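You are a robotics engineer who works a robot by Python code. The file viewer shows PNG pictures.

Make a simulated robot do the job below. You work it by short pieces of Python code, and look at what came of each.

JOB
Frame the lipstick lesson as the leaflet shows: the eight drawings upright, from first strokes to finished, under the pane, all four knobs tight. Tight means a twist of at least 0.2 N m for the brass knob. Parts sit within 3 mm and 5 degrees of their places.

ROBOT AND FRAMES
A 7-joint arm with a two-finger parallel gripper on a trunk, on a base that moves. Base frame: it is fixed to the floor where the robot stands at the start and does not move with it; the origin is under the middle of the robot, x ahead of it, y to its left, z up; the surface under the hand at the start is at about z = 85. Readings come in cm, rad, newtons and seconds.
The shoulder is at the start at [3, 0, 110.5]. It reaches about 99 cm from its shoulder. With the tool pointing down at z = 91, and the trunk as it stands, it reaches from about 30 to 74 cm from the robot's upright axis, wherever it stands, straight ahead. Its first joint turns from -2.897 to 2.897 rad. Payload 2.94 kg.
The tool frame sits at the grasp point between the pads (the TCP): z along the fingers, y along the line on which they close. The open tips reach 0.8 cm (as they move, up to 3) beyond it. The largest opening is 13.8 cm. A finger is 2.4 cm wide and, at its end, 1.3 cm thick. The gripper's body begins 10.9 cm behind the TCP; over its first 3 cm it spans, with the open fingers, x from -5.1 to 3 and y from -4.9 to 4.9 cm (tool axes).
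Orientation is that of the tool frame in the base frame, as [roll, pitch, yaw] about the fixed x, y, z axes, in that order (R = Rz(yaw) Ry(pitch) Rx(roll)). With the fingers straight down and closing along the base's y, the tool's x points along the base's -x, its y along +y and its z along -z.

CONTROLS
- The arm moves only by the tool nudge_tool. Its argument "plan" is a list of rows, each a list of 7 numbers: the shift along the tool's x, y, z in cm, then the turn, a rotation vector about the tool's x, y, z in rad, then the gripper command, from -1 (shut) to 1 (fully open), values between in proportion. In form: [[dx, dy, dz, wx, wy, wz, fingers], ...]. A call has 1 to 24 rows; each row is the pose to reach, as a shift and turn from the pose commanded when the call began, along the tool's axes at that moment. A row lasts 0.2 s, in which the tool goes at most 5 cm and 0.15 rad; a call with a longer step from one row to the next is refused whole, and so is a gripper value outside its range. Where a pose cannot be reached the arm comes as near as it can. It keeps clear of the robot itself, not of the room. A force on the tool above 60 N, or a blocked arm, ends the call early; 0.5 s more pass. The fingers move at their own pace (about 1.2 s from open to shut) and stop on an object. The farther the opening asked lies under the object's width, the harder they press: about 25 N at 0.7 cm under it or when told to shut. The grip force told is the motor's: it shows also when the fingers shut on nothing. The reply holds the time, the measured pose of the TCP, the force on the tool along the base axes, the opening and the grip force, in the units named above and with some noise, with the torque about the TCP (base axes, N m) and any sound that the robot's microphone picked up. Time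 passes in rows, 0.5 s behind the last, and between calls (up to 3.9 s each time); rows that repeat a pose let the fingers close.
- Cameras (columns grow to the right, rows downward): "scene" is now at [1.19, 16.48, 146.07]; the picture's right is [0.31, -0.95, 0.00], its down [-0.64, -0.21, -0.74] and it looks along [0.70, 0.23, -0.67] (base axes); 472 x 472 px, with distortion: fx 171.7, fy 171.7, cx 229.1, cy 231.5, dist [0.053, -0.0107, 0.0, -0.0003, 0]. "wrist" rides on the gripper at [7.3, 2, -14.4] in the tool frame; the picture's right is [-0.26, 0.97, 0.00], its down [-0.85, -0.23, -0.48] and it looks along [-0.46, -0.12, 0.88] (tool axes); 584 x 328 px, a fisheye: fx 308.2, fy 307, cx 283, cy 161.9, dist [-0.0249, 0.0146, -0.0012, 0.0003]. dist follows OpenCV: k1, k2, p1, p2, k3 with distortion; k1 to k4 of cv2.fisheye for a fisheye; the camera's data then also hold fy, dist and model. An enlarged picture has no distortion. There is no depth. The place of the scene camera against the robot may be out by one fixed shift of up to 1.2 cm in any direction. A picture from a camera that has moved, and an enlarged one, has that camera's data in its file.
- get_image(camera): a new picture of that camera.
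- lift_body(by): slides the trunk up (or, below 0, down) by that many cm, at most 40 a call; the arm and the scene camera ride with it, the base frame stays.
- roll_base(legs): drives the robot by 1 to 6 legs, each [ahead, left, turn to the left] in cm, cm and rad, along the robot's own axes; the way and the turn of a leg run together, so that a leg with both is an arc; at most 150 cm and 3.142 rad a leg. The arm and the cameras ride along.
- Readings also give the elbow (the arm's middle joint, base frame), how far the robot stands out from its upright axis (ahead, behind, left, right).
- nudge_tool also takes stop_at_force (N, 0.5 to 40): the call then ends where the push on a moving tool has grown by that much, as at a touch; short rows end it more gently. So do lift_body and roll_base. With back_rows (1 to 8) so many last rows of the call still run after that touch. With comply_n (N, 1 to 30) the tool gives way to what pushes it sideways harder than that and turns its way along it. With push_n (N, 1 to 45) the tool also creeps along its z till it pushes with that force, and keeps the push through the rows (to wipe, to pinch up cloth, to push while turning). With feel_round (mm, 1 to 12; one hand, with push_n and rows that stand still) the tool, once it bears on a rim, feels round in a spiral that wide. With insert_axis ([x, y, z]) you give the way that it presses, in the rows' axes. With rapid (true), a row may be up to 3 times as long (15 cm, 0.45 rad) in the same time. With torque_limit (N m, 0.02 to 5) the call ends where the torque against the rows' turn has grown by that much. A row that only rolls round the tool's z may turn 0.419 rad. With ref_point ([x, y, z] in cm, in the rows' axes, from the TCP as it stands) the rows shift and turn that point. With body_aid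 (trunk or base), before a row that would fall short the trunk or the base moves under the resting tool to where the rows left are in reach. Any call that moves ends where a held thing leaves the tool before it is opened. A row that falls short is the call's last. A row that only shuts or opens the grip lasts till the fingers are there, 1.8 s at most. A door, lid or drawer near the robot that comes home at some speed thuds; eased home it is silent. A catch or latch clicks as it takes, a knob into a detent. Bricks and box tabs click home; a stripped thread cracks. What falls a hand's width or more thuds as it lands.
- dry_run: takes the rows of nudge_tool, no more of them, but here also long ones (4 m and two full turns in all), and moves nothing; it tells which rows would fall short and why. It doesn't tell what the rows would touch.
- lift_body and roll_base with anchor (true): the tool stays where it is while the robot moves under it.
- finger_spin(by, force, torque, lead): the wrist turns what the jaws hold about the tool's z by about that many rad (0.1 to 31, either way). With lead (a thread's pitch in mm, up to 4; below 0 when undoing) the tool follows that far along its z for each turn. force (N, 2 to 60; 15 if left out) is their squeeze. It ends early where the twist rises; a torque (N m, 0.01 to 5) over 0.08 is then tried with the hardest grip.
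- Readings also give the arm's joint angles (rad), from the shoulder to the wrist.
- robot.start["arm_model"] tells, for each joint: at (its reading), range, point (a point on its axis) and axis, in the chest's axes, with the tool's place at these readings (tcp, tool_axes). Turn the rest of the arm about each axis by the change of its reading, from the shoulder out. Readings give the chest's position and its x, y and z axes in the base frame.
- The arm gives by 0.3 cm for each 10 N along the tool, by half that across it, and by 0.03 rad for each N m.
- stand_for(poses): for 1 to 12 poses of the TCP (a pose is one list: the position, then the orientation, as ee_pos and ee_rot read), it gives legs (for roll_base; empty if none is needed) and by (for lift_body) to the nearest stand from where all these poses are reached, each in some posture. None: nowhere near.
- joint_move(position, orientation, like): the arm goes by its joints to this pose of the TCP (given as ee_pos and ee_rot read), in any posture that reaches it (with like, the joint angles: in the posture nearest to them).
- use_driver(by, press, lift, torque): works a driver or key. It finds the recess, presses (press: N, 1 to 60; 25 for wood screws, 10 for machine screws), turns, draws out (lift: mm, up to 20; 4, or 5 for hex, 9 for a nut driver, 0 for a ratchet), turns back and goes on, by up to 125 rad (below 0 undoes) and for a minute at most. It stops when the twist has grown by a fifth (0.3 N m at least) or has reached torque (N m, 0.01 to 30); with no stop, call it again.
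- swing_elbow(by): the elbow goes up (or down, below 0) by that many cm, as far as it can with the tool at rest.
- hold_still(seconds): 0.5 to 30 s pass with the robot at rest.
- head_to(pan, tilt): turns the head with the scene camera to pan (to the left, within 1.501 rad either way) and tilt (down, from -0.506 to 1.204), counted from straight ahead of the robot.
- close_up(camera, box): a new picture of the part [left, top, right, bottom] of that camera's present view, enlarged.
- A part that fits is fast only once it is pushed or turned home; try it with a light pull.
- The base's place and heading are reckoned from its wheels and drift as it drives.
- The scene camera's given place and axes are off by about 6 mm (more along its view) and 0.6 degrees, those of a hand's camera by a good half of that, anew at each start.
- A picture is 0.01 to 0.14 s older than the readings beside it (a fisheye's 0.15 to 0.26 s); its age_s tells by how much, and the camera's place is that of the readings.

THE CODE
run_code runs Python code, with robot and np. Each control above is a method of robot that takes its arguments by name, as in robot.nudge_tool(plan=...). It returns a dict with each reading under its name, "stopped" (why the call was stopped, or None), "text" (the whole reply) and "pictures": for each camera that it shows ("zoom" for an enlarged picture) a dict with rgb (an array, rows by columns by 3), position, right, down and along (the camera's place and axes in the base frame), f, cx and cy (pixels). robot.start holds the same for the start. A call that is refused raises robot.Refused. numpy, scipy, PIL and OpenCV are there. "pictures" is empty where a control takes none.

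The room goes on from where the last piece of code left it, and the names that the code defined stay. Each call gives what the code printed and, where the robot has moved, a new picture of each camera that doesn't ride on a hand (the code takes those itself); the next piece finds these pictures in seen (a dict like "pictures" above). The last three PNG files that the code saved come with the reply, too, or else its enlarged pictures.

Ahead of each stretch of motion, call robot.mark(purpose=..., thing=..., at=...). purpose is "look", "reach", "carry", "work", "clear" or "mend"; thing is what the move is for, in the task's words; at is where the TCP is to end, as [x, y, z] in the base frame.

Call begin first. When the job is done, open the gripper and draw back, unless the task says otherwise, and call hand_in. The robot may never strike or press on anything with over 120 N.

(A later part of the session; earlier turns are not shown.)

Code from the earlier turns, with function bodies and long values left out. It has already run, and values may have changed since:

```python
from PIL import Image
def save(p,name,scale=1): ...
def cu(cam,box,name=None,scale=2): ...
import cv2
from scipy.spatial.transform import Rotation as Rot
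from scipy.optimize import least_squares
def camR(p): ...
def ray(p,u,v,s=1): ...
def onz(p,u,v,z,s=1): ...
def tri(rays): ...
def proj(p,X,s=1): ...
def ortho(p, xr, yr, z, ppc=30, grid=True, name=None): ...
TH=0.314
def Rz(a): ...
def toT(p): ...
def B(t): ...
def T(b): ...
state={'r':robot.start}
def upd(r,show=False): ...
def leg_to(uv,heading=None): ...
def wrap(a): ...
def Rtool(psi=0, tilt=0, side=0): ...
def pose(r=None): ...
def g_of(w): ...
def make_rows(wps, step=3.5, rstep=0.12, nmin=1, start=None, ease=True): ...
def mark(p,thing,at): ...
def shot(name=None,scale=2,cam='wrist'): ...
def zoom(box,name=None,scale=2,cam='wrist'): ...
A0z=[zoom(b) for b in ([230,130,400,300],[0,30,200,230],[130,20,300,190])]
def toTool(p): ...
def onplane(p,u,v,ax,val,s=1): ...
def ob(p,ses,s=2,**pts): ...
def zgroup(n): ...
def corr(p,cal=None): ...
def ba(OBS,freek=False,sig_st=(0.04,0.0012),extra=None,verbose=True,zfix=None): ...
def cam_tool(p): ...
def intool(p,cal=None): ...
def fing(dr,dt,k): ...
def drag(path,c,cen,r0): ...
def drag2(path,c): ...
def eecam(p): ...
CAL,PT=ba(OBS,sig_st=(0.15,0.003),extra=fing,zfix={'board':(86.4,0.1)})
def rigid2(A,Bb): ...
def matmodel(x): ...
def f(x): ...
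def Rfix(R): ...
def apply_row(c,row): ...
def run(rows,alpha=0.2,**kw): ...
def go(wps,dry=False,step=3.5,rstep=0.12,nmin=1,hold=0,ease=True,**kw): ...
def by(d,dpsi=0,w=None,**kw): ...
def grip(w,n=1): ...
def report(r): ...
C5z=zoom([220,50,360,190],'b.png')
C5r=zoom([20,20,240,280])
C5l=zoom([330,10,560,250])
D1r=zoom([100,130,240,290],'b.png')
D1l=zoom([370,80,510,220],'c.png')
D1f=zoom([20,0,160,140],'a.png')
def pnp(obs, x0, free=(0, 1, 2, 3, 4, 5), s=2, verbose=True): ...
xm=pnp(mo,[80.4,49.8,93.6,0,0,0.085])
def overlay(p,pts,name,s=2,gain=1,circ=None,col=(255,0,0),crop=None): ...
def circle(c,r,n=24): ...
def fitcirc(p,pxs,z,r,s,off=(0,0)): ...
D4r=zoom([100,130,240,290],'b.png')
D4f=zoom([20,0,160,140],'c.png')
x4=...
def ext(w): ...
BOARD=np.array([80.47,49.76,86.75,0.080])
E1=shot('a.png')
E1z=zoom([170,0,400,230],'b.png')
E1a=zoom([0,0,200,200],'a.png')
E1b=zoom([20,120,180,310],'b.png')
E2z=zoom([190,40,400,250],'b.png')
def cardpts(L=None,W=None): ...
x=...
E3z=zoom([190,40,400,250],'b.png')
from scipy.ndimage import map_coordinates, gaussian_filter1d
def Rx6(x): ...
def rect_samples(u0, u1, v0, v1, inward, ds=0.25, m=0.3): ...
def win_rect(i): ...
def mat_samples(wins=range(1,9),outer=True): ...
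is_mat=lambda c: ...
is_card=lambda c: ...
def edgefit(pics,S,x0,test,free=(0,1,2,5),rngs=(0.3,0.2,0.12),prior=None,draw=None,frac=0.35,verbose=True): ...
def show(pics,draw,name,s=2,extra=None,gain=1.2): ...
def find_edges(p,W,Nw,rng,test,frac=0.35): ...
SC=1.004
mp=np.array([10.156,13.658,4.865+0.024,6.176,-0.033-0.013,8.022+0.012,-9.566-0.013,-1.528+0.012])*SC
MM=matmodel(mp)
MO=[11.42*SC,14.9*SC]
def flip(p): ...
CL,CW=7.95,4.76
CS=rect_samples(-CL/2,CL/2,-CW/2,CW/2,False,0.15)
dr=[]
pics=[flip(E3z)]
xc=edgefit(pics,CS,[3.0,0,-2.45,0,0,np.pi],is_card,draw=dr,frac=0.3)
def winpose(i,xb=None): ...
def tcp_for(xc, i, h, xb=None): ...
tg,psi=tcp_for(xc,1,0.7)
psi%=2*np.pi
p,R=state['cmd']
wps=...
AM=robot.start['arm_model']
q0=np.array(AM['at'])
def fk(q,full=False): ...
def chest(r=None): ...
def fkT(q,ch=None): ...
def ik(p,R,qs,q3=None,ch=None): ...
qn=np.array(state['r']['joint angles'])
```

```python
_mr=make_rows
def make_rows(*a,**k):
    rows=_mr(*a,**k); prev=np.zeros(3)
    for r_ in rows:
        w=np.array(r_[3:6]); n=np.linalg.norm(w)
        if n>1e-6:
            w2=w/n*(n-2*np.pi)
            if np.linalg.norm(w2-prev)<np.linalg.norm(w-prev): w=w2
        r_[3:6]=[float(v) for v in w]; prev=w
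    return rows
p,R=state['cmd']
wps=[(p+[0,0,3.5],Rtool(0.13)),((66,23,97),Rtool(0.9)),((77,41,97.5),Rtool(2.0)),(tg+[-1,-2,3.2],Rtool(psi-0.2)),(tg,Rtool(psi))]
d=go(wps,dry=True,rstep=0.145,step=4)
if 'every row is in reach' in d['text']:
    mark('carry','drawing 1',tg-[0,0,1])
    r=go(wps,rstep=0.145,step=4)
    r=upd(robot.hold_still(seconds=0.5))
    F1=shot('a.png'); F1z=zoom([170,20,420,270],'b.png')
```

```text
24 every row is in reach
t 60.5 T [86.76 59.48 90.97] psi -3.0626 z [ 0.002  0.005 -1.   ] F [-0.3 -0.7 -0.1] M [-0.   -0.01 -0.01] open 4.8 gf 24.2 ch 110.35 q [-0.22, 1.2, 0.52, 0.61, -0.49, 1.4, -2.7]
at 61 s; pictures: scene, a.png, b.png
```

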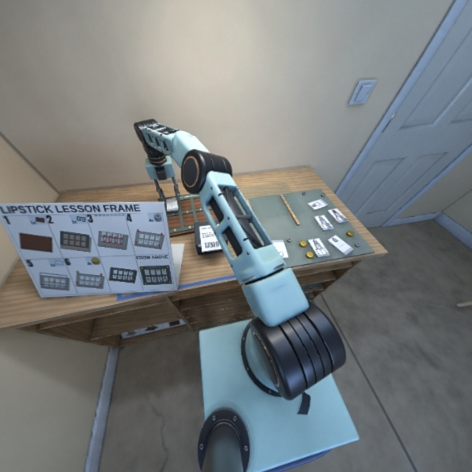

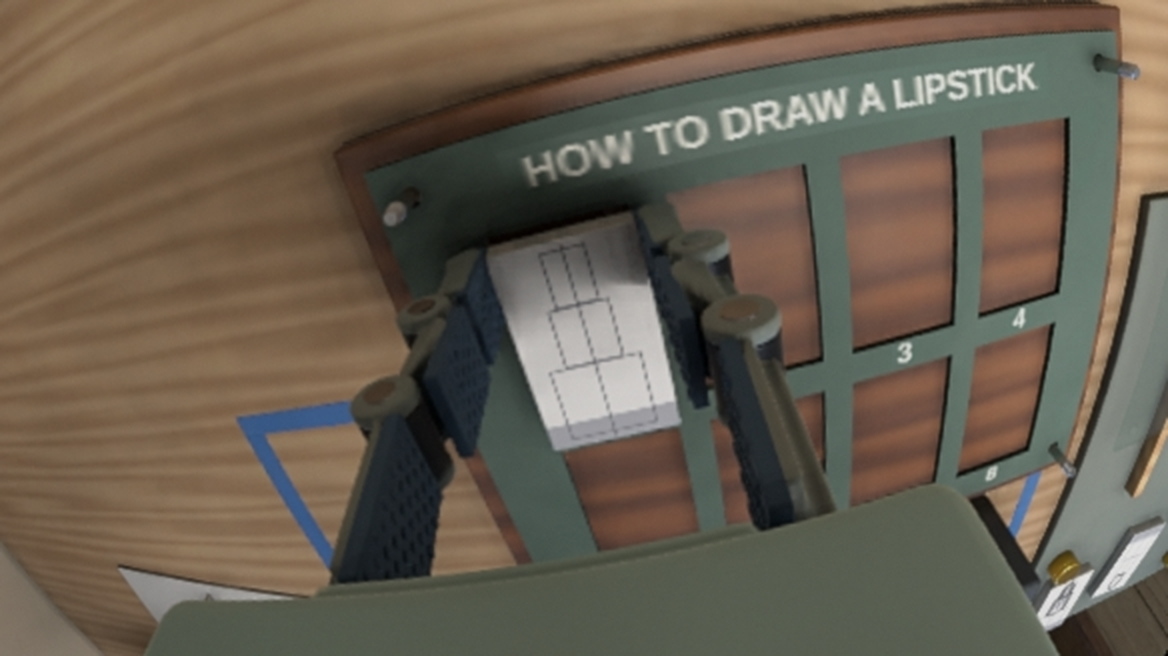

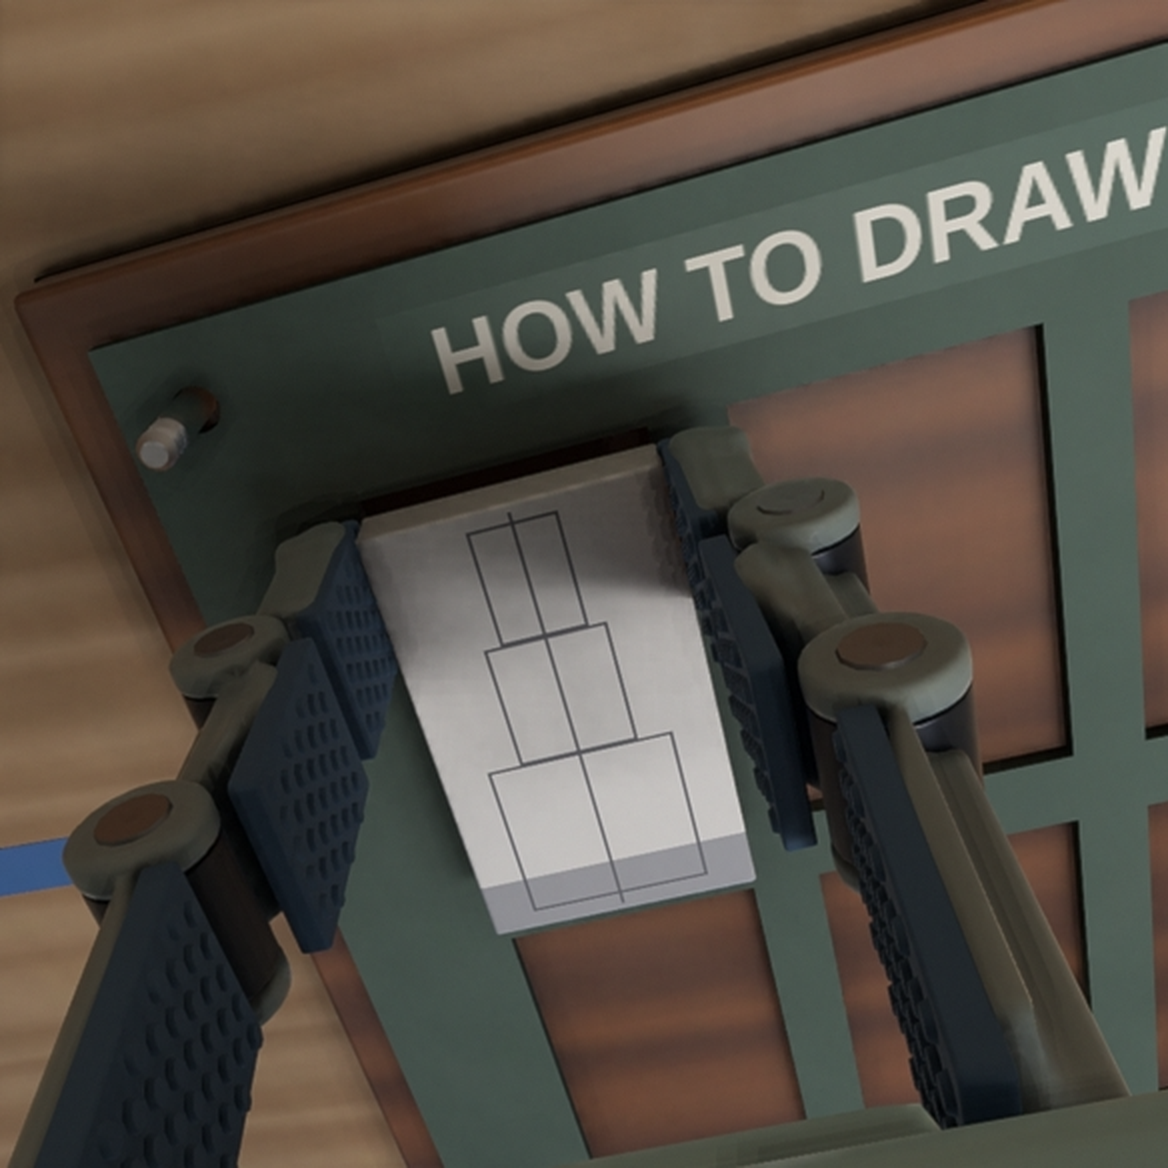

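```python
FL3=np.diag([-1.,1,-1])
def x_of(t,R):
    # pose vector from translation and rotation (small tilt, then yaw)
    n=R[:,2]; ax=np.cross([0,0,1],n); s=np.linalg.norm(ax); w=ax/s*np.arcsin(min(s,1)) if s>1e-9 else np.zeros(3)
    Y=Rot.from_rotvec(w).as_matrix().T@R
    return np.r_[t,w[:2],np.arctan2(Y[1,0],Y[0,0])]
def tool_est(p):
    a,Ra=cam_tool(p); b,Rb=p['tool']; return (a+b)/2,Rfix(Ra+Rb)
def to_flip(p,t,R):
    a,Ra=tool_est(p); M=FL3@Ra.T; return x_of(M@(np.array(t)-a),M@R)
def from_flip(p,x):
    a,Ra=tool_est(p); M=Ra@FL3; return x_of(a+M@x[:3],M@Rx6(x))
filled=set()
def fit_mat(pics,draw=None,wins=None,rngs=(0.45,0.25,0.15,0.1)):
    x0=to_flip(pics[0],BOARD[:3],Rz(BOARD[3])); fp=[flip(p) for p in pics]
    wins=[i for i in range(1,9) if i not in filled] if wins is None else wins
    S=mat_samples(wins)
    x=edgefit(fp,S,x0,is_mat,free=(0,1,5),rngs=rngs[:2],verbose=False)
    x=edgefit(fp,S,x,is_mat,free=range(6),rngs=rngs[1:],draw=draw,prior={3:(x0[3],0.003),4:(x0[4],0.003),2:(x0[2],0.1)})
    print(' mat in table axes',from_flip(pics[0],x).round(3))
    return x
def rel_card(xm,xc,i):
    Rm=Rx6(xm); Rc=Rx6(xc); u0,u1,v0,v1=win_rect(i)
    t=Rm.T@(xc[:3]-0.9*Rc[:,2]-xm[:3])-[(u0+u1)/2,(v0+v1)/2,0]
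    e=x_of(t,Rm.T@Rc); e[5]=wrap(e[5]); print(' card against window',e[:3].round(3),'tilt',e[3:5].round(4).tolist(),'yaw',round(e[5],4)); return e
F1r=zoom([360,0,584,240])
dr=[]; xm=fit_mat([F1z,F1r],dr); n0=len(dr)
xc1=edgefit([flip(F1z)],CS,xc,is_card,draw=dr,frac=0.3,rngs=(0.12,0.1)); show([flip(F1z),flip(F1r)],dr,'a.png',1)
e=rel_card(xm,xc,1)
```

```text
fit [ 6.953  9.154 -4.211] [0.0001, -0.0001, -3.1405] n 692 / 697 edges {0: (62, -0.001), 1: (67, 0.011), 2: (246, -0.001), 3: (134, -0.002), 5: (114, 0.009), 6: (40, 0.03), 7: (29, 0.005)}
 mat in table axes [80.448 49.793 86.697  0.004 -0.002  0.079]
fit [ 2.906 -0.005 -2.432] [0.0, 0.0, 3.1418] n 129 / 129 edges {0: (28, 0.002), 1: (19, 0.003), 2: (37, -0.002), 3: (45, 0.0)}
 card against window [ 0.05  -0.141  0.886] tilt [0.0001, -0.0001] yaw 0.0013
at 61 s; pictures: a.png
```

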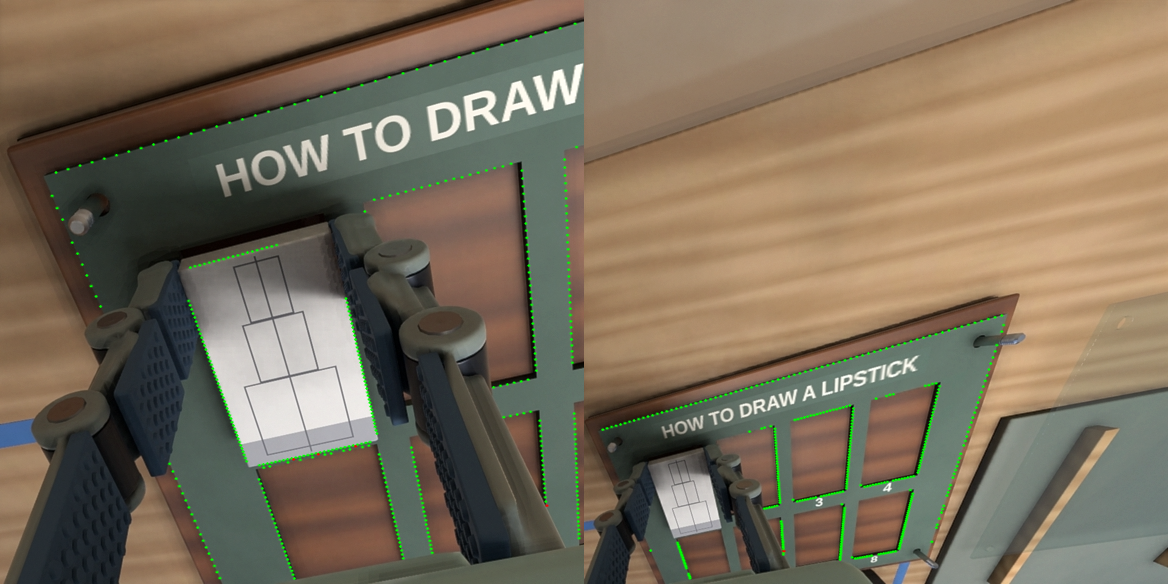

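```python
def correct(e,xc,h,**kw):
    p,R=state['cmd']; d=Rz(BOARD[3])@np.array([-e[0],-e[1],h-e[2]]); dpsi=-e[5]
    off=R@FL3@xc[:3]; d=d+off-Rz(dpsi)@off
    return go([(p+d,Rz(dpsi)@R)],**kw)
r=correct(e,xc1,0.2,hold=1)
F2z=zoom([170,20,420,270]); F2r=zoom([380,40,560,220])
dr=[]; xm=fit_mat([F2z,F2r],dr); e=rel_card(xm,xc1,1)
```

```text
t 61.5 T [86.62 59.65 90.32] psi -3.0626 z [ 0.002  0.005 -1.   ] F [-0.1  0.3  0.3] M [-0.    0.02 -0.02] open 4.8 gf 24.2 ch 110.35 q [-0.22, 1.21, 0.52, 0.61, -0.49, 1.39, -2.69] 
fit [ 6.863  9.265 -3.795] [0.0019, -0.0001, -3.1403] n 790 / 792 edges {0: (68, -0.0), 1: (125, 0.006), 2: (266, -0.003), 3: (184, -0.009), 4: (1, 0.005), 5: (72, 0.024), 6: (47, 0.025), 7: (27, 0.005)}
 mat in table axes [80.461 49.898 86.394  0.002 -0.003  0.079]
 card against window [-0.041 -0.037  0.48 ] tilt [0.0019, -0.0001] yaw -0.0012
at 62 s; pictures: scene, 170_zoom.png, 171_zoom.png
```

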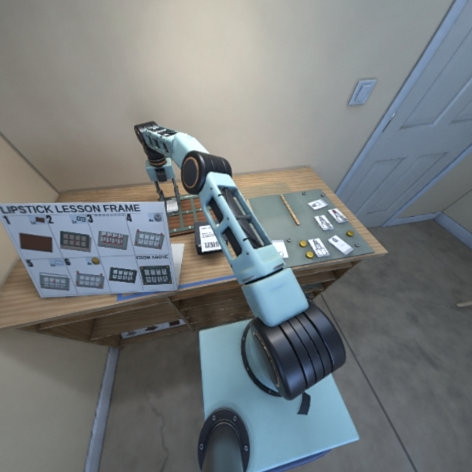

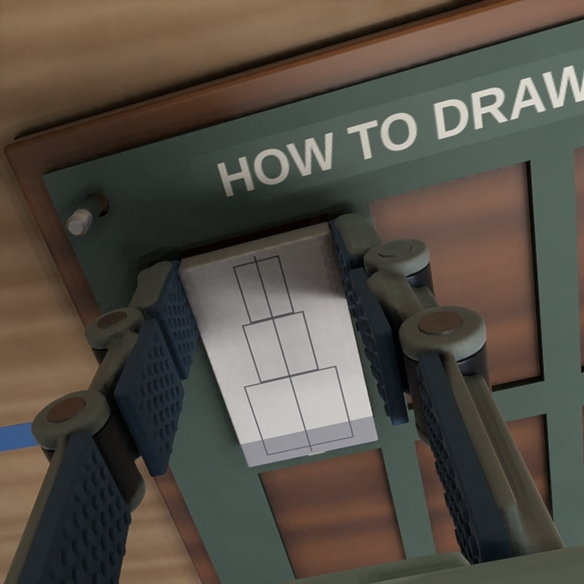

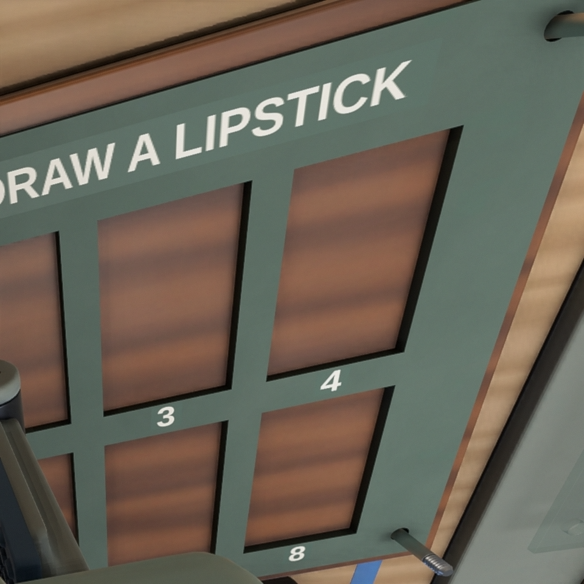

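```python
F3z=zoom([170,20,420,270]); F3r=zoom([380,40,560,220]); print(F3z['age_s'],F3z['position'],F2z['position'])
dr=[]; xm=fit_mat([F3z,F3r],dr); e=rel_card(xm,xc1,1)
Image.new('RGB',(8,8)).save('a.png')
```

```text
0.238 [ 93.93   58.204 104.57 ] [ 93.93   58.204 104.57 ]
fit [ 6.863  9.265 -3.795] [0.0018, -0.0001, -3.1403] n 789 / 791 edges {0: (68, -0.001), 1: (125, 0.006), 2: (266, -0.003), 3: (183, -0.009), 4: (1, 0.005), 5: (72, 0.024), 6: (47, 0.025), 7: (27, 0.007)}
 mat in table axes [80.461 49.898 86.394  0.002 -0.003  0.079]
 card against window [-0.041 -0.036  0.48 ] tilt [0.0018, -0.0001] yaw -0.0012
at 62 s; pictures: a.png
```

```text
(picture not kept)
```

```python
def settle(t=0.5): return upd(robot.hold_still(seconds=t))
r=settle(); report(r)
F3z=zoom([170,20,420,270]); F3r=zoom([380,40,560,220])
dr=[]; xm=fit_mat([F3z,F3r],dr); e=rel_card(xm,xc1,1); save(F3z,'a.png',2)
```

```text
t 62.0 T [86.61 59.66 90.33] psi -3.0626 z [ 0.002  0.005 -1.   ] F [0.1 0.1 0.7] M [ 0.04 -0.01  0.  ] open 4.8 gf 24.3 ch 110.35 q [-0.22, 1.21, 0.52, 0.61, -0.49, 1.39, -2.69] 
   > mean force: [-0.13, 0.07, 0.06]
fit [ 6.938  9.309 -3.536] [0.0017, -0.0009, -3.1402] n 755 / 770 edges {0: (68, 0.0), 1: (125, 0.006), 2: (251, -0.002), 3: (166, -0.011), 4: (1, 0.01), 5: (72, 0.023), 6: (45, 0.028), 7: (27, 0.007)}
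 mat in table axes [80.383 49.849 86.657  0.002 -0.002  0.079]
 card against window [0.034 0.008 0.224] tilt [0.0017, -0.0009] yaw -0.0012
at 62 s; pictures: scene, a.png
```

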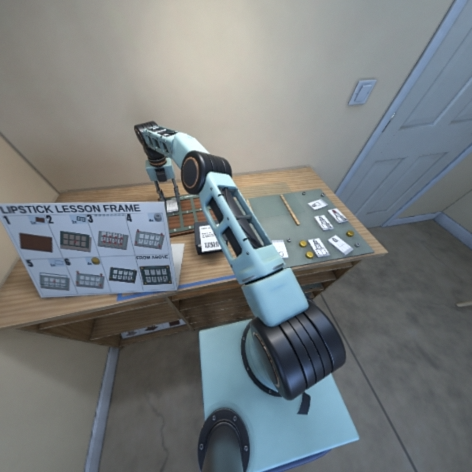

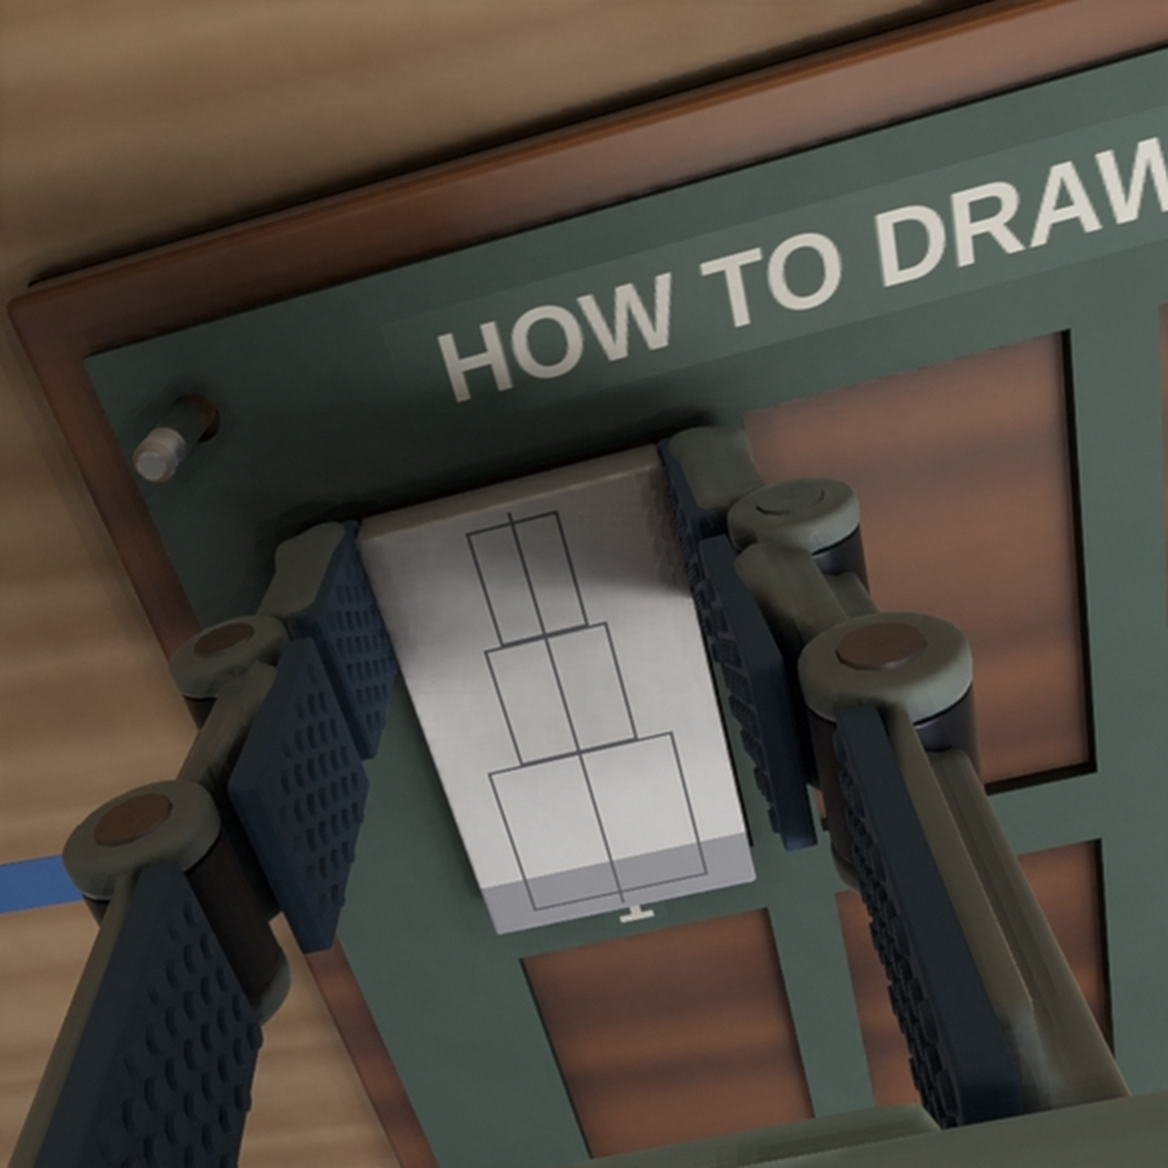

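```python
def insert(e,xc,depth=0.45,force=3):
    p,R=state['cmd']; d=Rz(BOARD[3])@np.array([-e[0],-e[1],0]); dpsi=-e[5]
    off=R@FL3@xc[:3]; d=d+off-Rz(dpsi)@off; R2=Rz(dpsi)@R
    n=max(1,int(round((e[2]-0.15)/0.25)))
    P=[p+d+[0,0,-(e[2]-0.15)*(k+1)/n] for k in range(n)]+[p+d+[0,0,-e[2]-z] for z in np.arange(-0.03,depth+0.01,0.12)]
    rows=[[float(v) for v in list(R.T@(q-p))+list(Rot.from_matrix(R.T@R2).as_rotvec())+[state['g']]] for q in P]
    return run(rows,alpha=0,stop_at_force=force)
r=insert(e,xc1); r=settle(); report(r)
F4z=zoom([170,20,420,270]); F4r=zoom([380,40,560,220])
dr=[]; xm=fit_mat([F4z,F4r],dr); xc2=edgefit([flip(F4z)],CS,xc1,is_card,free=range(6),frac=0.3,rngs=(0.12,0.1)); e=rel_card(xm,xc2,1); save(F4z,'a.png',2)
```

```text
t 63.8 T [86.7  59.71 89.83] psi -3.0626 z [ 0.002  0.005 -1.   ] F [ 0.  -1.2  0.2] M [0.   0.   0.02] open 4.8 gf 24.3 ch 110.35 q [-0.22, 1.21, 0.52, 0.62, -0.49, 1.38, -2.69] STOP
   > stopped in row 6: the force on the tool changed by as much as was asked; the commanded pose now lies on the row's line, as far along as the tool got
t 64.3 T [86.7  59.71 89.83] psi -3.0636 z [ 0.002  0.005 -1.   ] F [-0.1 -0.2 -0.9] M [-0.02  0.01  0.  ] open 4.8 gf 23.9 ch 110.35 q [-0.22, 1.21, 0.52, 0.62, -0.49, 1.38, -2.69] 
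   > mean force: [-0.18, 0.26, 0.17]
fit [ 6.886  9.33  -3.195] [0.0016, -0.0016, -3.1405] n 749 / 757 edges {0: (68, -0.0), 1: (128, 0.005), 2: (258, -0.002), 3: (158, -0.012), 5: (70, 0.022), 6: (42, 0.03), 7: (25, 0.008)}
 mat in table axes [80.44  49.929 86.615  0.003 -0.     0.078]
fit [ 2.9   -0.003 -2.431] [0.0003, -0.0023, 3.1425] n 134 / 134 edges {0: (27, 0.0), 1: (25, -0.0), 2: (37, 0.0), 3: (45, 0.001)}
 card against window [-0.016  0.028 -0.114] tilt [0.0013, 0.0007] yaw -0.0002
at 64 s; pictures: scene, a.png
```

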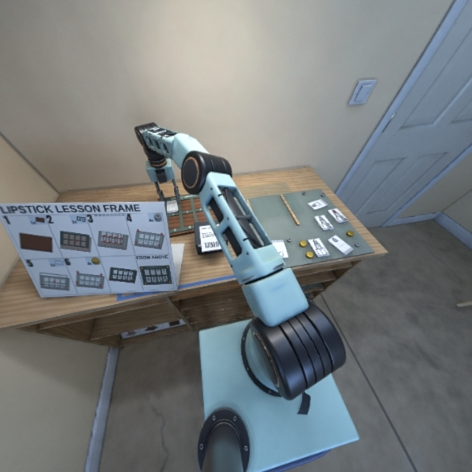

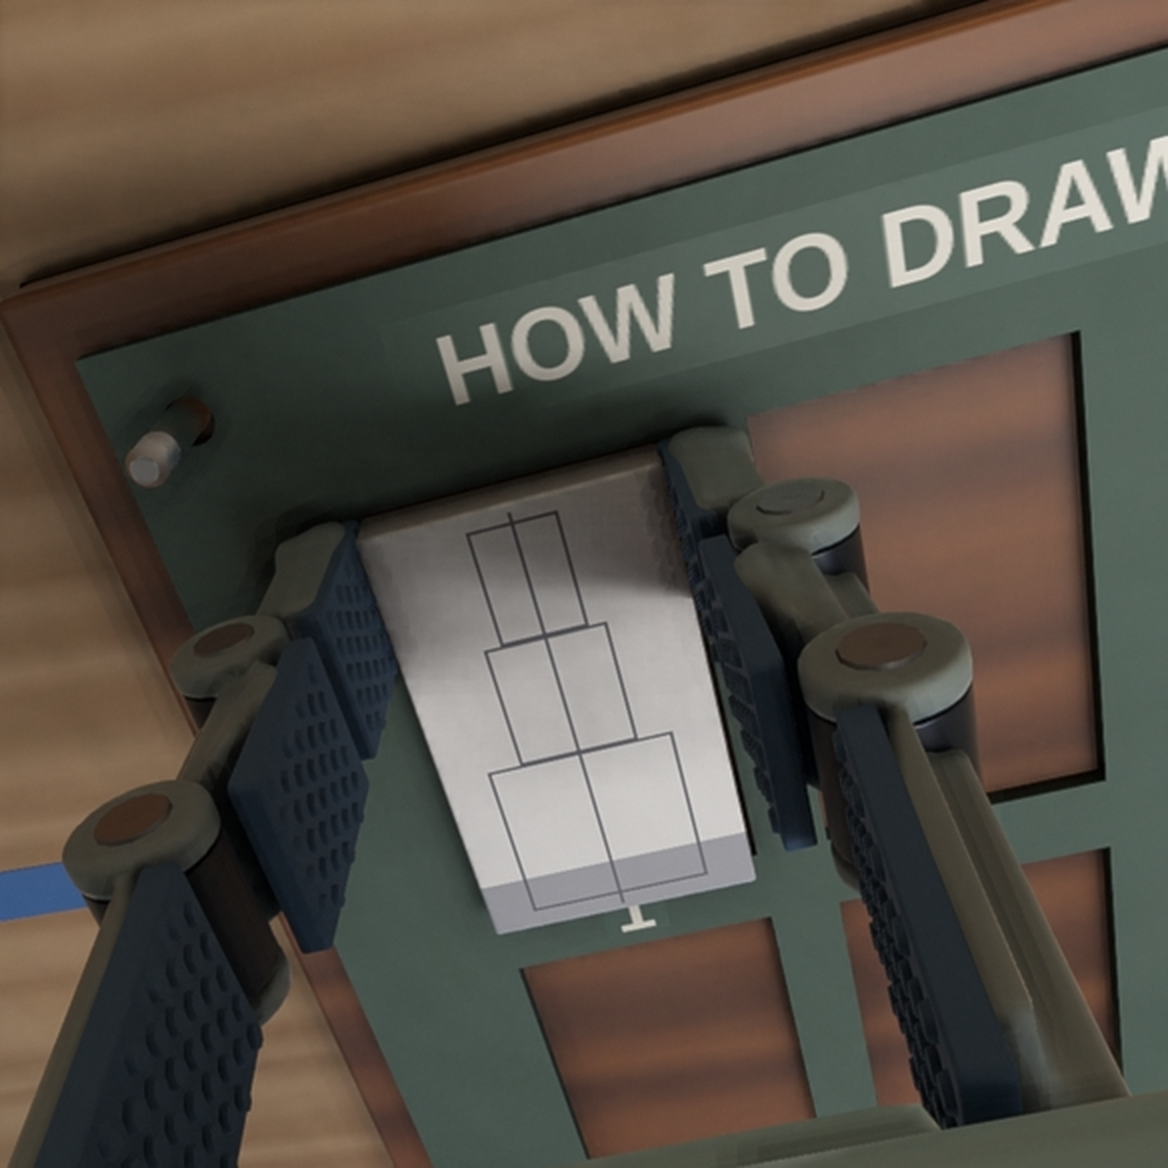

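```python
def best_h(p,X,px,s=2):
    hs=np.arange(0.1,1.6,0.005); d=[np.linalg.norm(proj(p,X-[0,0,h],s)[0]-px) for h in hs]; return round(hs[np.argmin(d)],3),round(min(d),1)
fp=flip(D1l); xq=edgefit([flip(D1r),flip(D1l),flip(D1f)],mat_samples(),[-1.75,0,-2.7,0,0,0],is_mat,free=range(6),verbose=False)
def thick(p,S,x,test,e,lo,hi):
    P,N,E=S; m=E==e; R=Rx6(x); W=P[m]@R.T+x[:3]; hs=np.linspace(lo,hi,81)
    uv=proj(p,(W[:,None,:]-hs[None,:,None]*R[:,2]).reshape(-1,3)).reshape(len(W),81,2)
    ok=(uv.min((1,2))>1)&(uv.max((1,2))<582)
    col=np.median(map_coordinates(p['rgb'].astype(float).mean(2),[uv[ok,:,1],uv[ok,:,0]],order=1),0)
    g=np.abs(np.gradient(gaussian_filter1d(col,1))); return round(hs[np.argmax(g)],3),col[::8].round(0)
print('mat',thick(flip(D1l),rect_samples(*win_rect(1),True),xq,is_mat,1,0.1,0.7),thick(flip(D1r),rect_samples(*win_rect(4),True),xq,is_mat,2,0.1,0.7))
CSf=rect_samples(-4.0,4.0,-2.4,2.4,False,0.15)
print('card',thick(flip(E3z),CSf,xc,is_card,1,0.4,1.5))
xe=edgefit([corr(E2z)],CS,x,is_card,frac=0.3,verbose=False); print('card',thick(corr(E2z),CSf,xe,is_card,1,0.4,1.5))
print('card in window',thick(flip(F4z),CSf,xc2,is_card,1,0.3,1.5),thick(flip(F3z),CSf,xc1,is_card,1,0.3,1.5))
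z=zoom([240,85,330,145],'a.png')
```

```text
mat (np.float64(0.385), array([ 36.,  36.,  36.,  36.,  36.,  89., 111., 110., 111., 109., 109.])) (np.float64(0.392), array([ 37.,  37.,  37.,  36.,  33.,  99., 143., 140., 139., 139., 138.]))
card (np.float64(0.826), array([79., 76., 72., 71., 46., 31., 35., 38., 39., 41., 43.]))
card (np.float64(0.826), array([86., 84., 79., 76., 51., 35., 36., 39., 41., 43., 44.]))
card in window (np.float64(0.825), array([44., 38., 30., 23., 18.,  6., 10., 13., 15., 18., 20.])) (np.float64(0.855), array([55., 54., 50., 45., 39., 12.,  3.,  5.,  8.,  9., 11.]))
at 64 s; pictures: a.png
```

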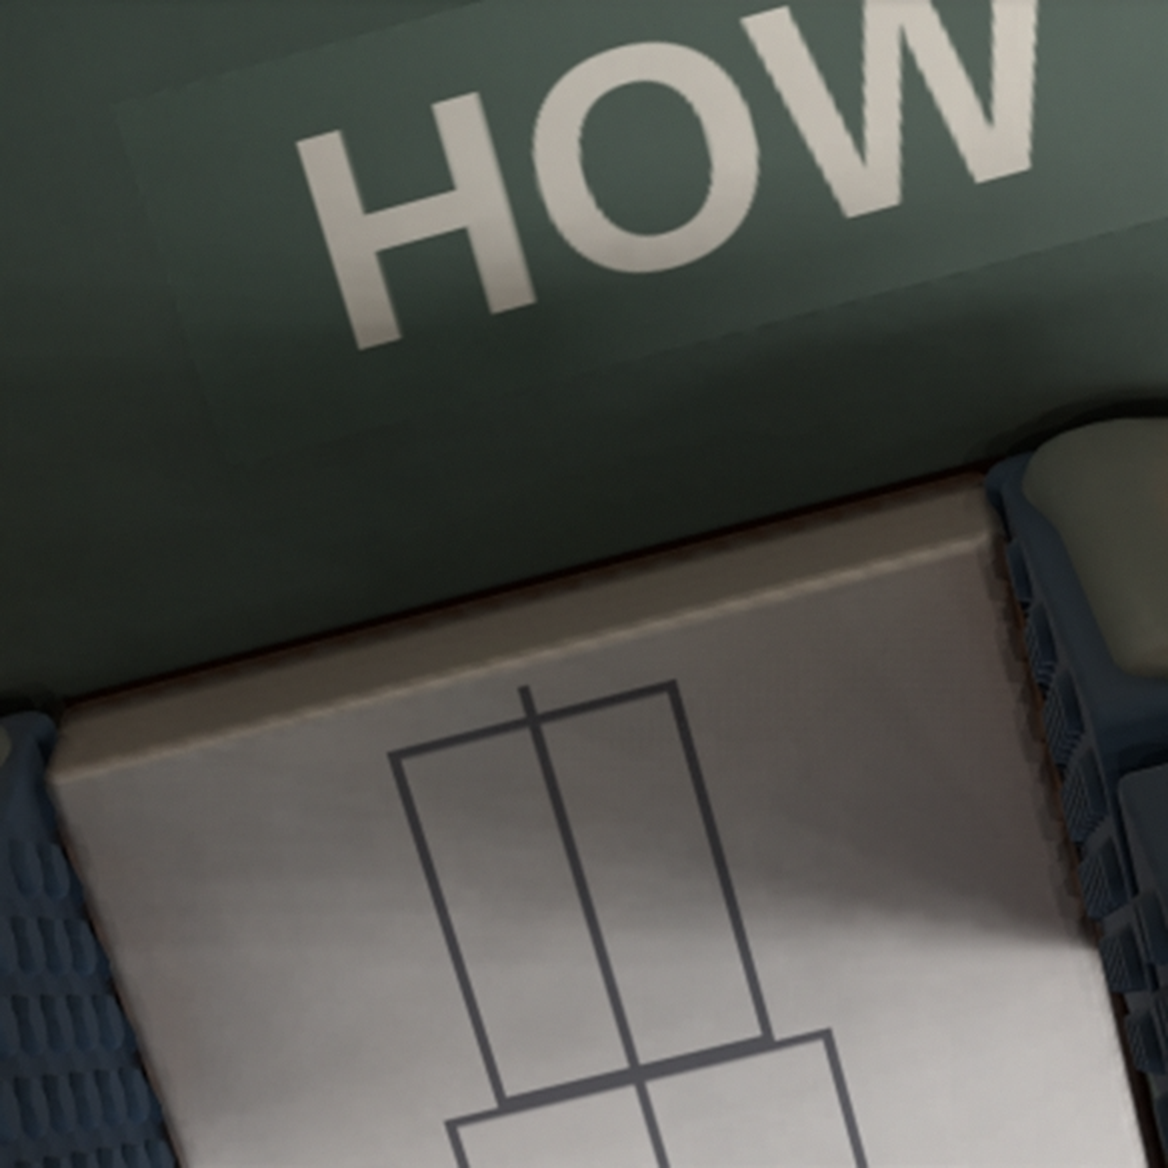

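```python
mark('clear','drawing 1',(86.7,59.7,93))
r=run([[0,0,-0.04,0,0,0,g_of(5.8)]]); r=settle()
F5z=zoom([170,20,420,270]); F5r=zoom([380,40,560,220])
filled.add(1)
dr=[]; xm=fit_mat([F5z,F5r],dr); xc2=edgefit([flip(F5z)],CS,xc1-[0,0,0.25,0,0,0],is_card,free=range(6),frac=0.3,rngs=(0.25,0.12,0.1)); e=rel_card(xm,xc2,1); save(F5z,'a.png',2)
CP=cardpts(); CARD={}
ca,cb,cz=corr(E1a),corr(E1b),corr(E1z)
def cardfrom(p,th,**px): return pnp([(p,CP[k],v) for k,v in px.items()],list(onz(p,*np.mean(list(px.values()),0),86.58,2))+[0,0,th],free=(0,1,5))
CARD[2]=cardfrom(cz,3.0,BL=(521,392),BR=(798,357))
CARD[3]=cardfrom(ca,0.3,BR=(290,507),BL=(388,374),TL=(700,661),TR=(597,763))
CARD[6]=cardfrom(ca,0,BR=(633,347),BL=(820,277),TL=(994,640),TR=(835,687))
CARD[7]=cardfrom(cb,0,BR=(543,210),BL=(731,161),TL=(921,441),TR=(753,481))
CARD[8]=cardfrom(cb,0,BR=(316,398),BL=(472,340),TL=(697,576),TR=(556,620))
CARD[4]=cardfrom(cb,1.8,BL=(701,679),TL=(911,579),TR=(1033,688),BR=(826,778))
CARD[5]=cardfrom(corr(A0z[1]),0,TR=(783,556),TL=(870,531),BR=(680,385),BL=(772,356))
print(PT['c5TR'],PT['c5TL'],onz(corr(E1),738,32,86.58,2),onz(corr(E1),846,16,86.58,2),PT['c4a'],PT['c4b'],PT['c4c'])
```

```text
t 64.8 T [86.7  59.7  89.83] psi -3.0636 z [ 0.002  0.005 -1.   ] F [ 0.4 -0.2 -0.9] M [ 0.02 -0.03  0.03] open 5.8 gf 0.1 ch 110.35 q [-0.22, 1.21, 0.52, 0.62, -0.49, 1.38, -2.69] 
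fit [ 6.883  9.329 -3.184] [0.0017, -0.0013, -3.1404] n 713 / 716 edges {0: (61, 0.0), 1: (124, 0.006), 2: (228, -0.002), 3: (160, -0.011), 5: (70, 0.021), 6: (42, 0.031), 7: (28, 0.005)}
 mat in table axes [80.447 49.927 86.626  0.003 -0.     0.079]
fit [ 2.881 -0.003 -2.579] [0.0035, -0.0007, 3.1427] n 150 / 150 edges {0: (27, 0.0), 1: (28, 0.001), 2: (45, -0.0), 3: (50, 0.0)}
 card against window [ 0.003  0.024 -0.274] tilt [-0.0019, -0.0006] yaw -0.0
pose [52.799 18.02  86.58 ] [0.0, 0.0, 3.0114] res [-1.   0.1  1.  -0. ]
pose [50.442 -6.181 86.58 ] [0.0, 0.0, 0.3682] res [ 1.  -0.3 -0.4 -0.1 -1.2  0.7  0.5 -0.5]
pose [50.752  2.838 86.58 ] [0.0, 0.0, 0.0175] res [ 0.5 -0.3 -0.5  1.2  1.4 -1.4 -1.5  0.2]
pose [62.381 -5.92  86.58 ] [0.0, 0.0, 0.0152] res [ 0.8  0.3 -0.4 -1.9 -0.2  1.3 -0.2  0.6]
pose [ 65.169 -14.261  86.58 ] [0.0, 0.0, 0.0985] res [ 0.9 -1.7 -1.5  0.1  1.   0.9 -0.4  1.1]
pose [73.617 -9.274 86.58 ] [0.0, 0.0, 1.8203] res [-0.3 -0.1  0.5 -0.8 -0.9  0.8  0.8  0.1]
pose [50.454 25.616 86.58 ] [0.0, 0.0, 0.0108] res [-0.8 -0.1  0.5 -0.8 -1.1  1.1  1.4 -0.3]
[54.651 23.398 86.559] [54.623 28.147 86.559] [54.428 23.303 86.58 ] [54.375 27.959 86.58 ] [70.403 -5.798 86.559] [75.009 -4.674 86.559] [ 76.921 -12.32   86.559]
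at 65 s; pictures: scene, a.png
```

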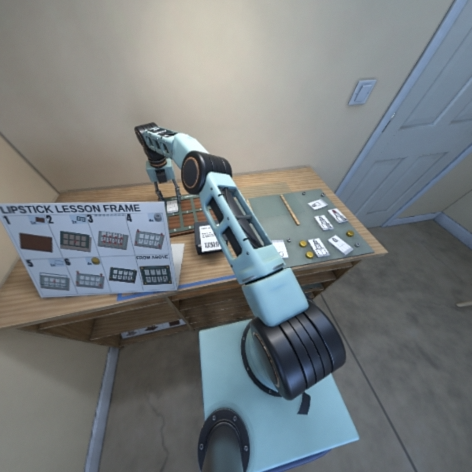

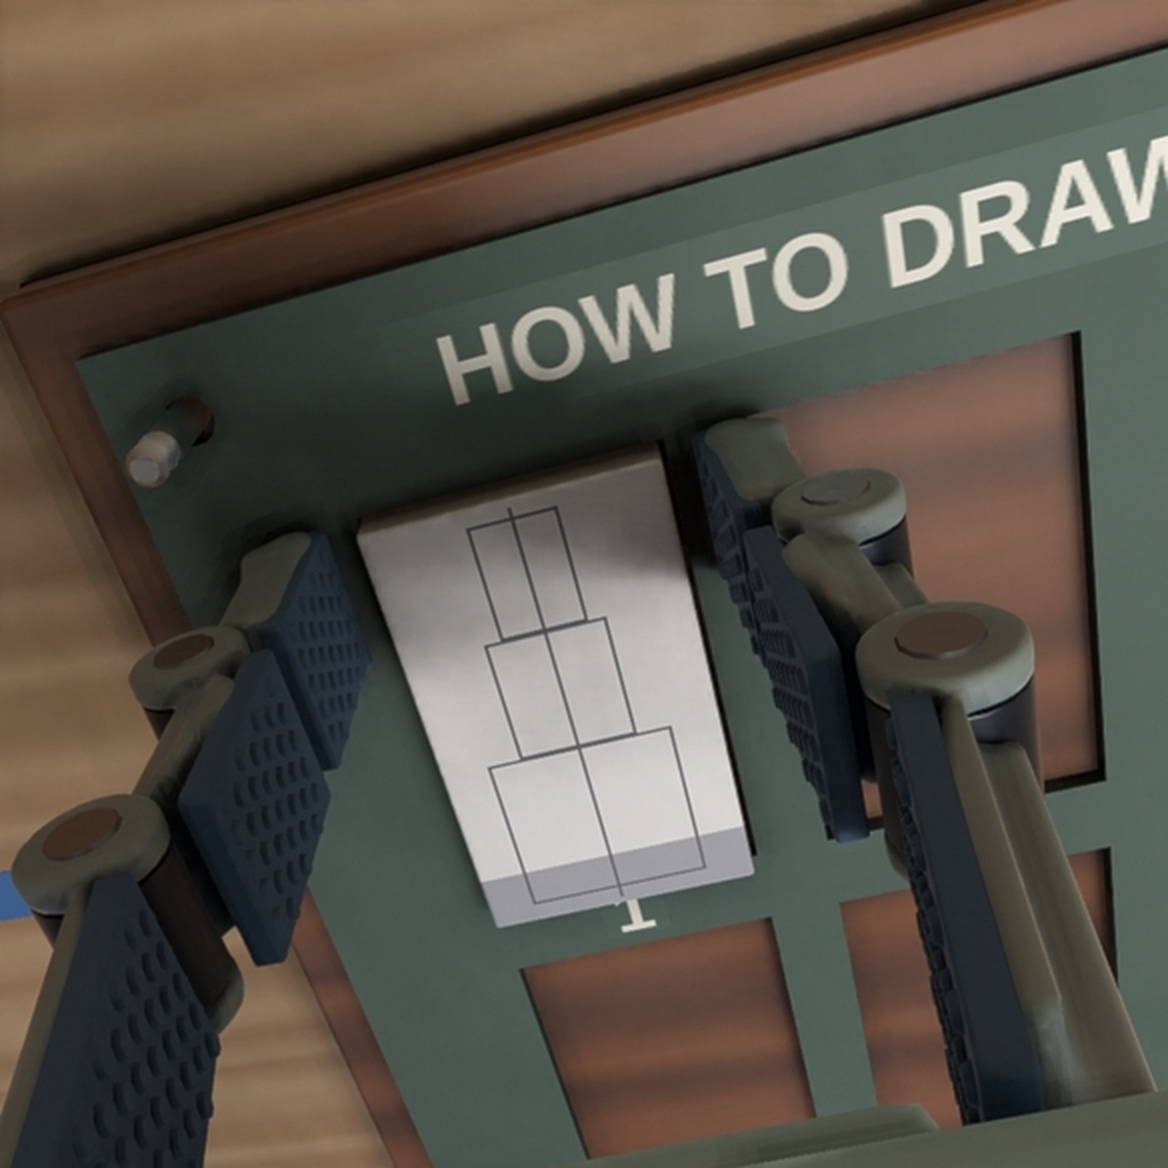

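```python
BOARD=np.array([80.45,49.85,86.66,0.079])
def cur_psi():
    R=state['cmd'][1]; a=np.arctan2(-R[0,1],R[1,1])
    p=state['cmd'][0]; c,C=chest(); az=np.arctan2(p[1]-c[1],p[0]-c[0]-3); est=az-state['r']['joint angles'][6]
    return est+wrap(a-est)
def smooth(pts,n=2):
    # rounds the corners of a path of [u,v,z,psi,opening]
    P=np.array(pts,float)
    for _ in range(n):
        Q=[P[0]]
        for k in range(len(P)-1):
            a,b=P[k],P[k+1]
            if k>0: Q.append(0.75*a+0.25*b)
            if k<len(P)-2: Q.append(0.25*a+0.75*b)
        Q.append(P[-1]); P=np.array(Q)
    return P
def travel(mid,end,psi1,w1=None,up=4.0,down=4.0,zt=96.5,dry=False,step=4.2,rstep=0.14,**kw):
    p,R=state['cmd']; ps0=cur_psi(); w0=(state['g']+1)*6.9; w1=w0 if w1 is None else w1; end=np.array(end,float)
    pts=[p,p+[0,0,up]]+[np.array([m[0],m[1],m[2] if len(m)>2 else zt]) for m in mid]+[end+[0,0,down],end]
    L=np.r_[0,np.cumsum([np.linalg.norm(b-a) for a,b in zip(pts[1:-2],pts[2:-1])])]; f=np.r_[0,L/L[-1],1]
    P=smooth([list(q)+[ps0+(psi1-ps0)*t,w0+(w1-w0)*min(1,1.5*t)] for q,t in zip(pts,f)])
    # keep the first and last centimetres upright
    P=np.vstack([np.r_[p+[0,0,min(up,1.5)],ps0,w0],P[1:-1],np.r_[end+[0,0,min(down,1.5)],psi1,w1],P[-1]])
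    keep=[P[0]]+[q for q in P[1:-2] if not (np.linalg.norm(q[:2]-p[:2])<1 and q[2]<p[2]+1.5) and not (np.linalg.norm(q[:2]-end[:2])<1 and q[2]<end[2]+1.5)]+[P[-2],P[-1]]
    return go([(q[:3],Rtool(q[3]),q[4]) for q in keep],dry=dry,step=step,rstep=rstep,**kw)
def rel_card(xm,xc,i):
    Rm=Rx6(xm); Rc=Rx6(xc); u0,u1,v0,v1=win_rect(i)
    t=Rm.T@(xc[:3]-1.0*Rc[:,2]-xm[:3])-[(u0+u1)/2,(v0+v1)/2,0]
    e=x_of(t,Rm.T@Rc); e[5]=wrap(e[5]); print(' card against window',e[:3].round(3),'tilt',e[3:5].round(4).tolist(),'yaw',round(e[5],4)); return e
print(cur_psi())
x=CARD[2]; ps=x[5]-np.pi/2; tg=np.array([x[0],x[1],88.9])
travel([(78,42),(62,24)],tg,ps,9.6,up=6,down=6,dry=True)
```

```text
3.218414119026187
17 every row is in reach
at 65 s; pictures: scene
```

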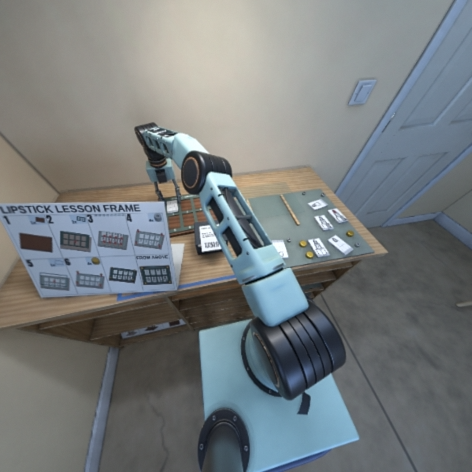

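```python
mark('reach','drawing 2',tg)
r=travel([(78,42),(62,24)],tg+[0,0,1.5],ps,9.6,up=6,down=4.5); r=settle()
G1z=zoom([150,10,430,290],'a.png')
def fit_card_on_tray(z,x,draw=None):
    x0=to_flip(z,x[:3],Rz(x[5]))
    xx=edgefit([flip(z)],CS,x0,is_card,free=(0,1,5),frac=0.5,rngs=(0.4,0.2),verbose=False)
    return edgefit([flip(z)],CS,xx,is_card,frac=0.3,rngs=(0.2,0.12,0.1),draw=draw)
dr=[]; xg=fit_card_on_tray(G1z,CARD[2],dr); print(from_flip(G1z,xg)); show([flip(G1z)],dr,'a.png')
```

```text
t 68.9 T [52.64 17.93 90.17] psi 1.4436 z [-0.     0.002 -1.   ] F [ 1.  -0.  -0.1] M [-0.02 -0.    0.05] open 9.49 gf 0.1 ch 110.35 q [0.64, 0.25, 0.16, 2.3, -0.07, 0.6, -1.86] 
fit [ 0.169 -0.08  -3.711] [-0.0004, 0.0008, 1.5683] n 156 / 156 edges {0: (28, 0.006), 1: (28, 0.004), 2: (50, -0.005), 3: (50, -0.003)}
[52.92  18.078 86.599  0.     0.     3.012]
at 69 s; pictures: scene, a.png
```

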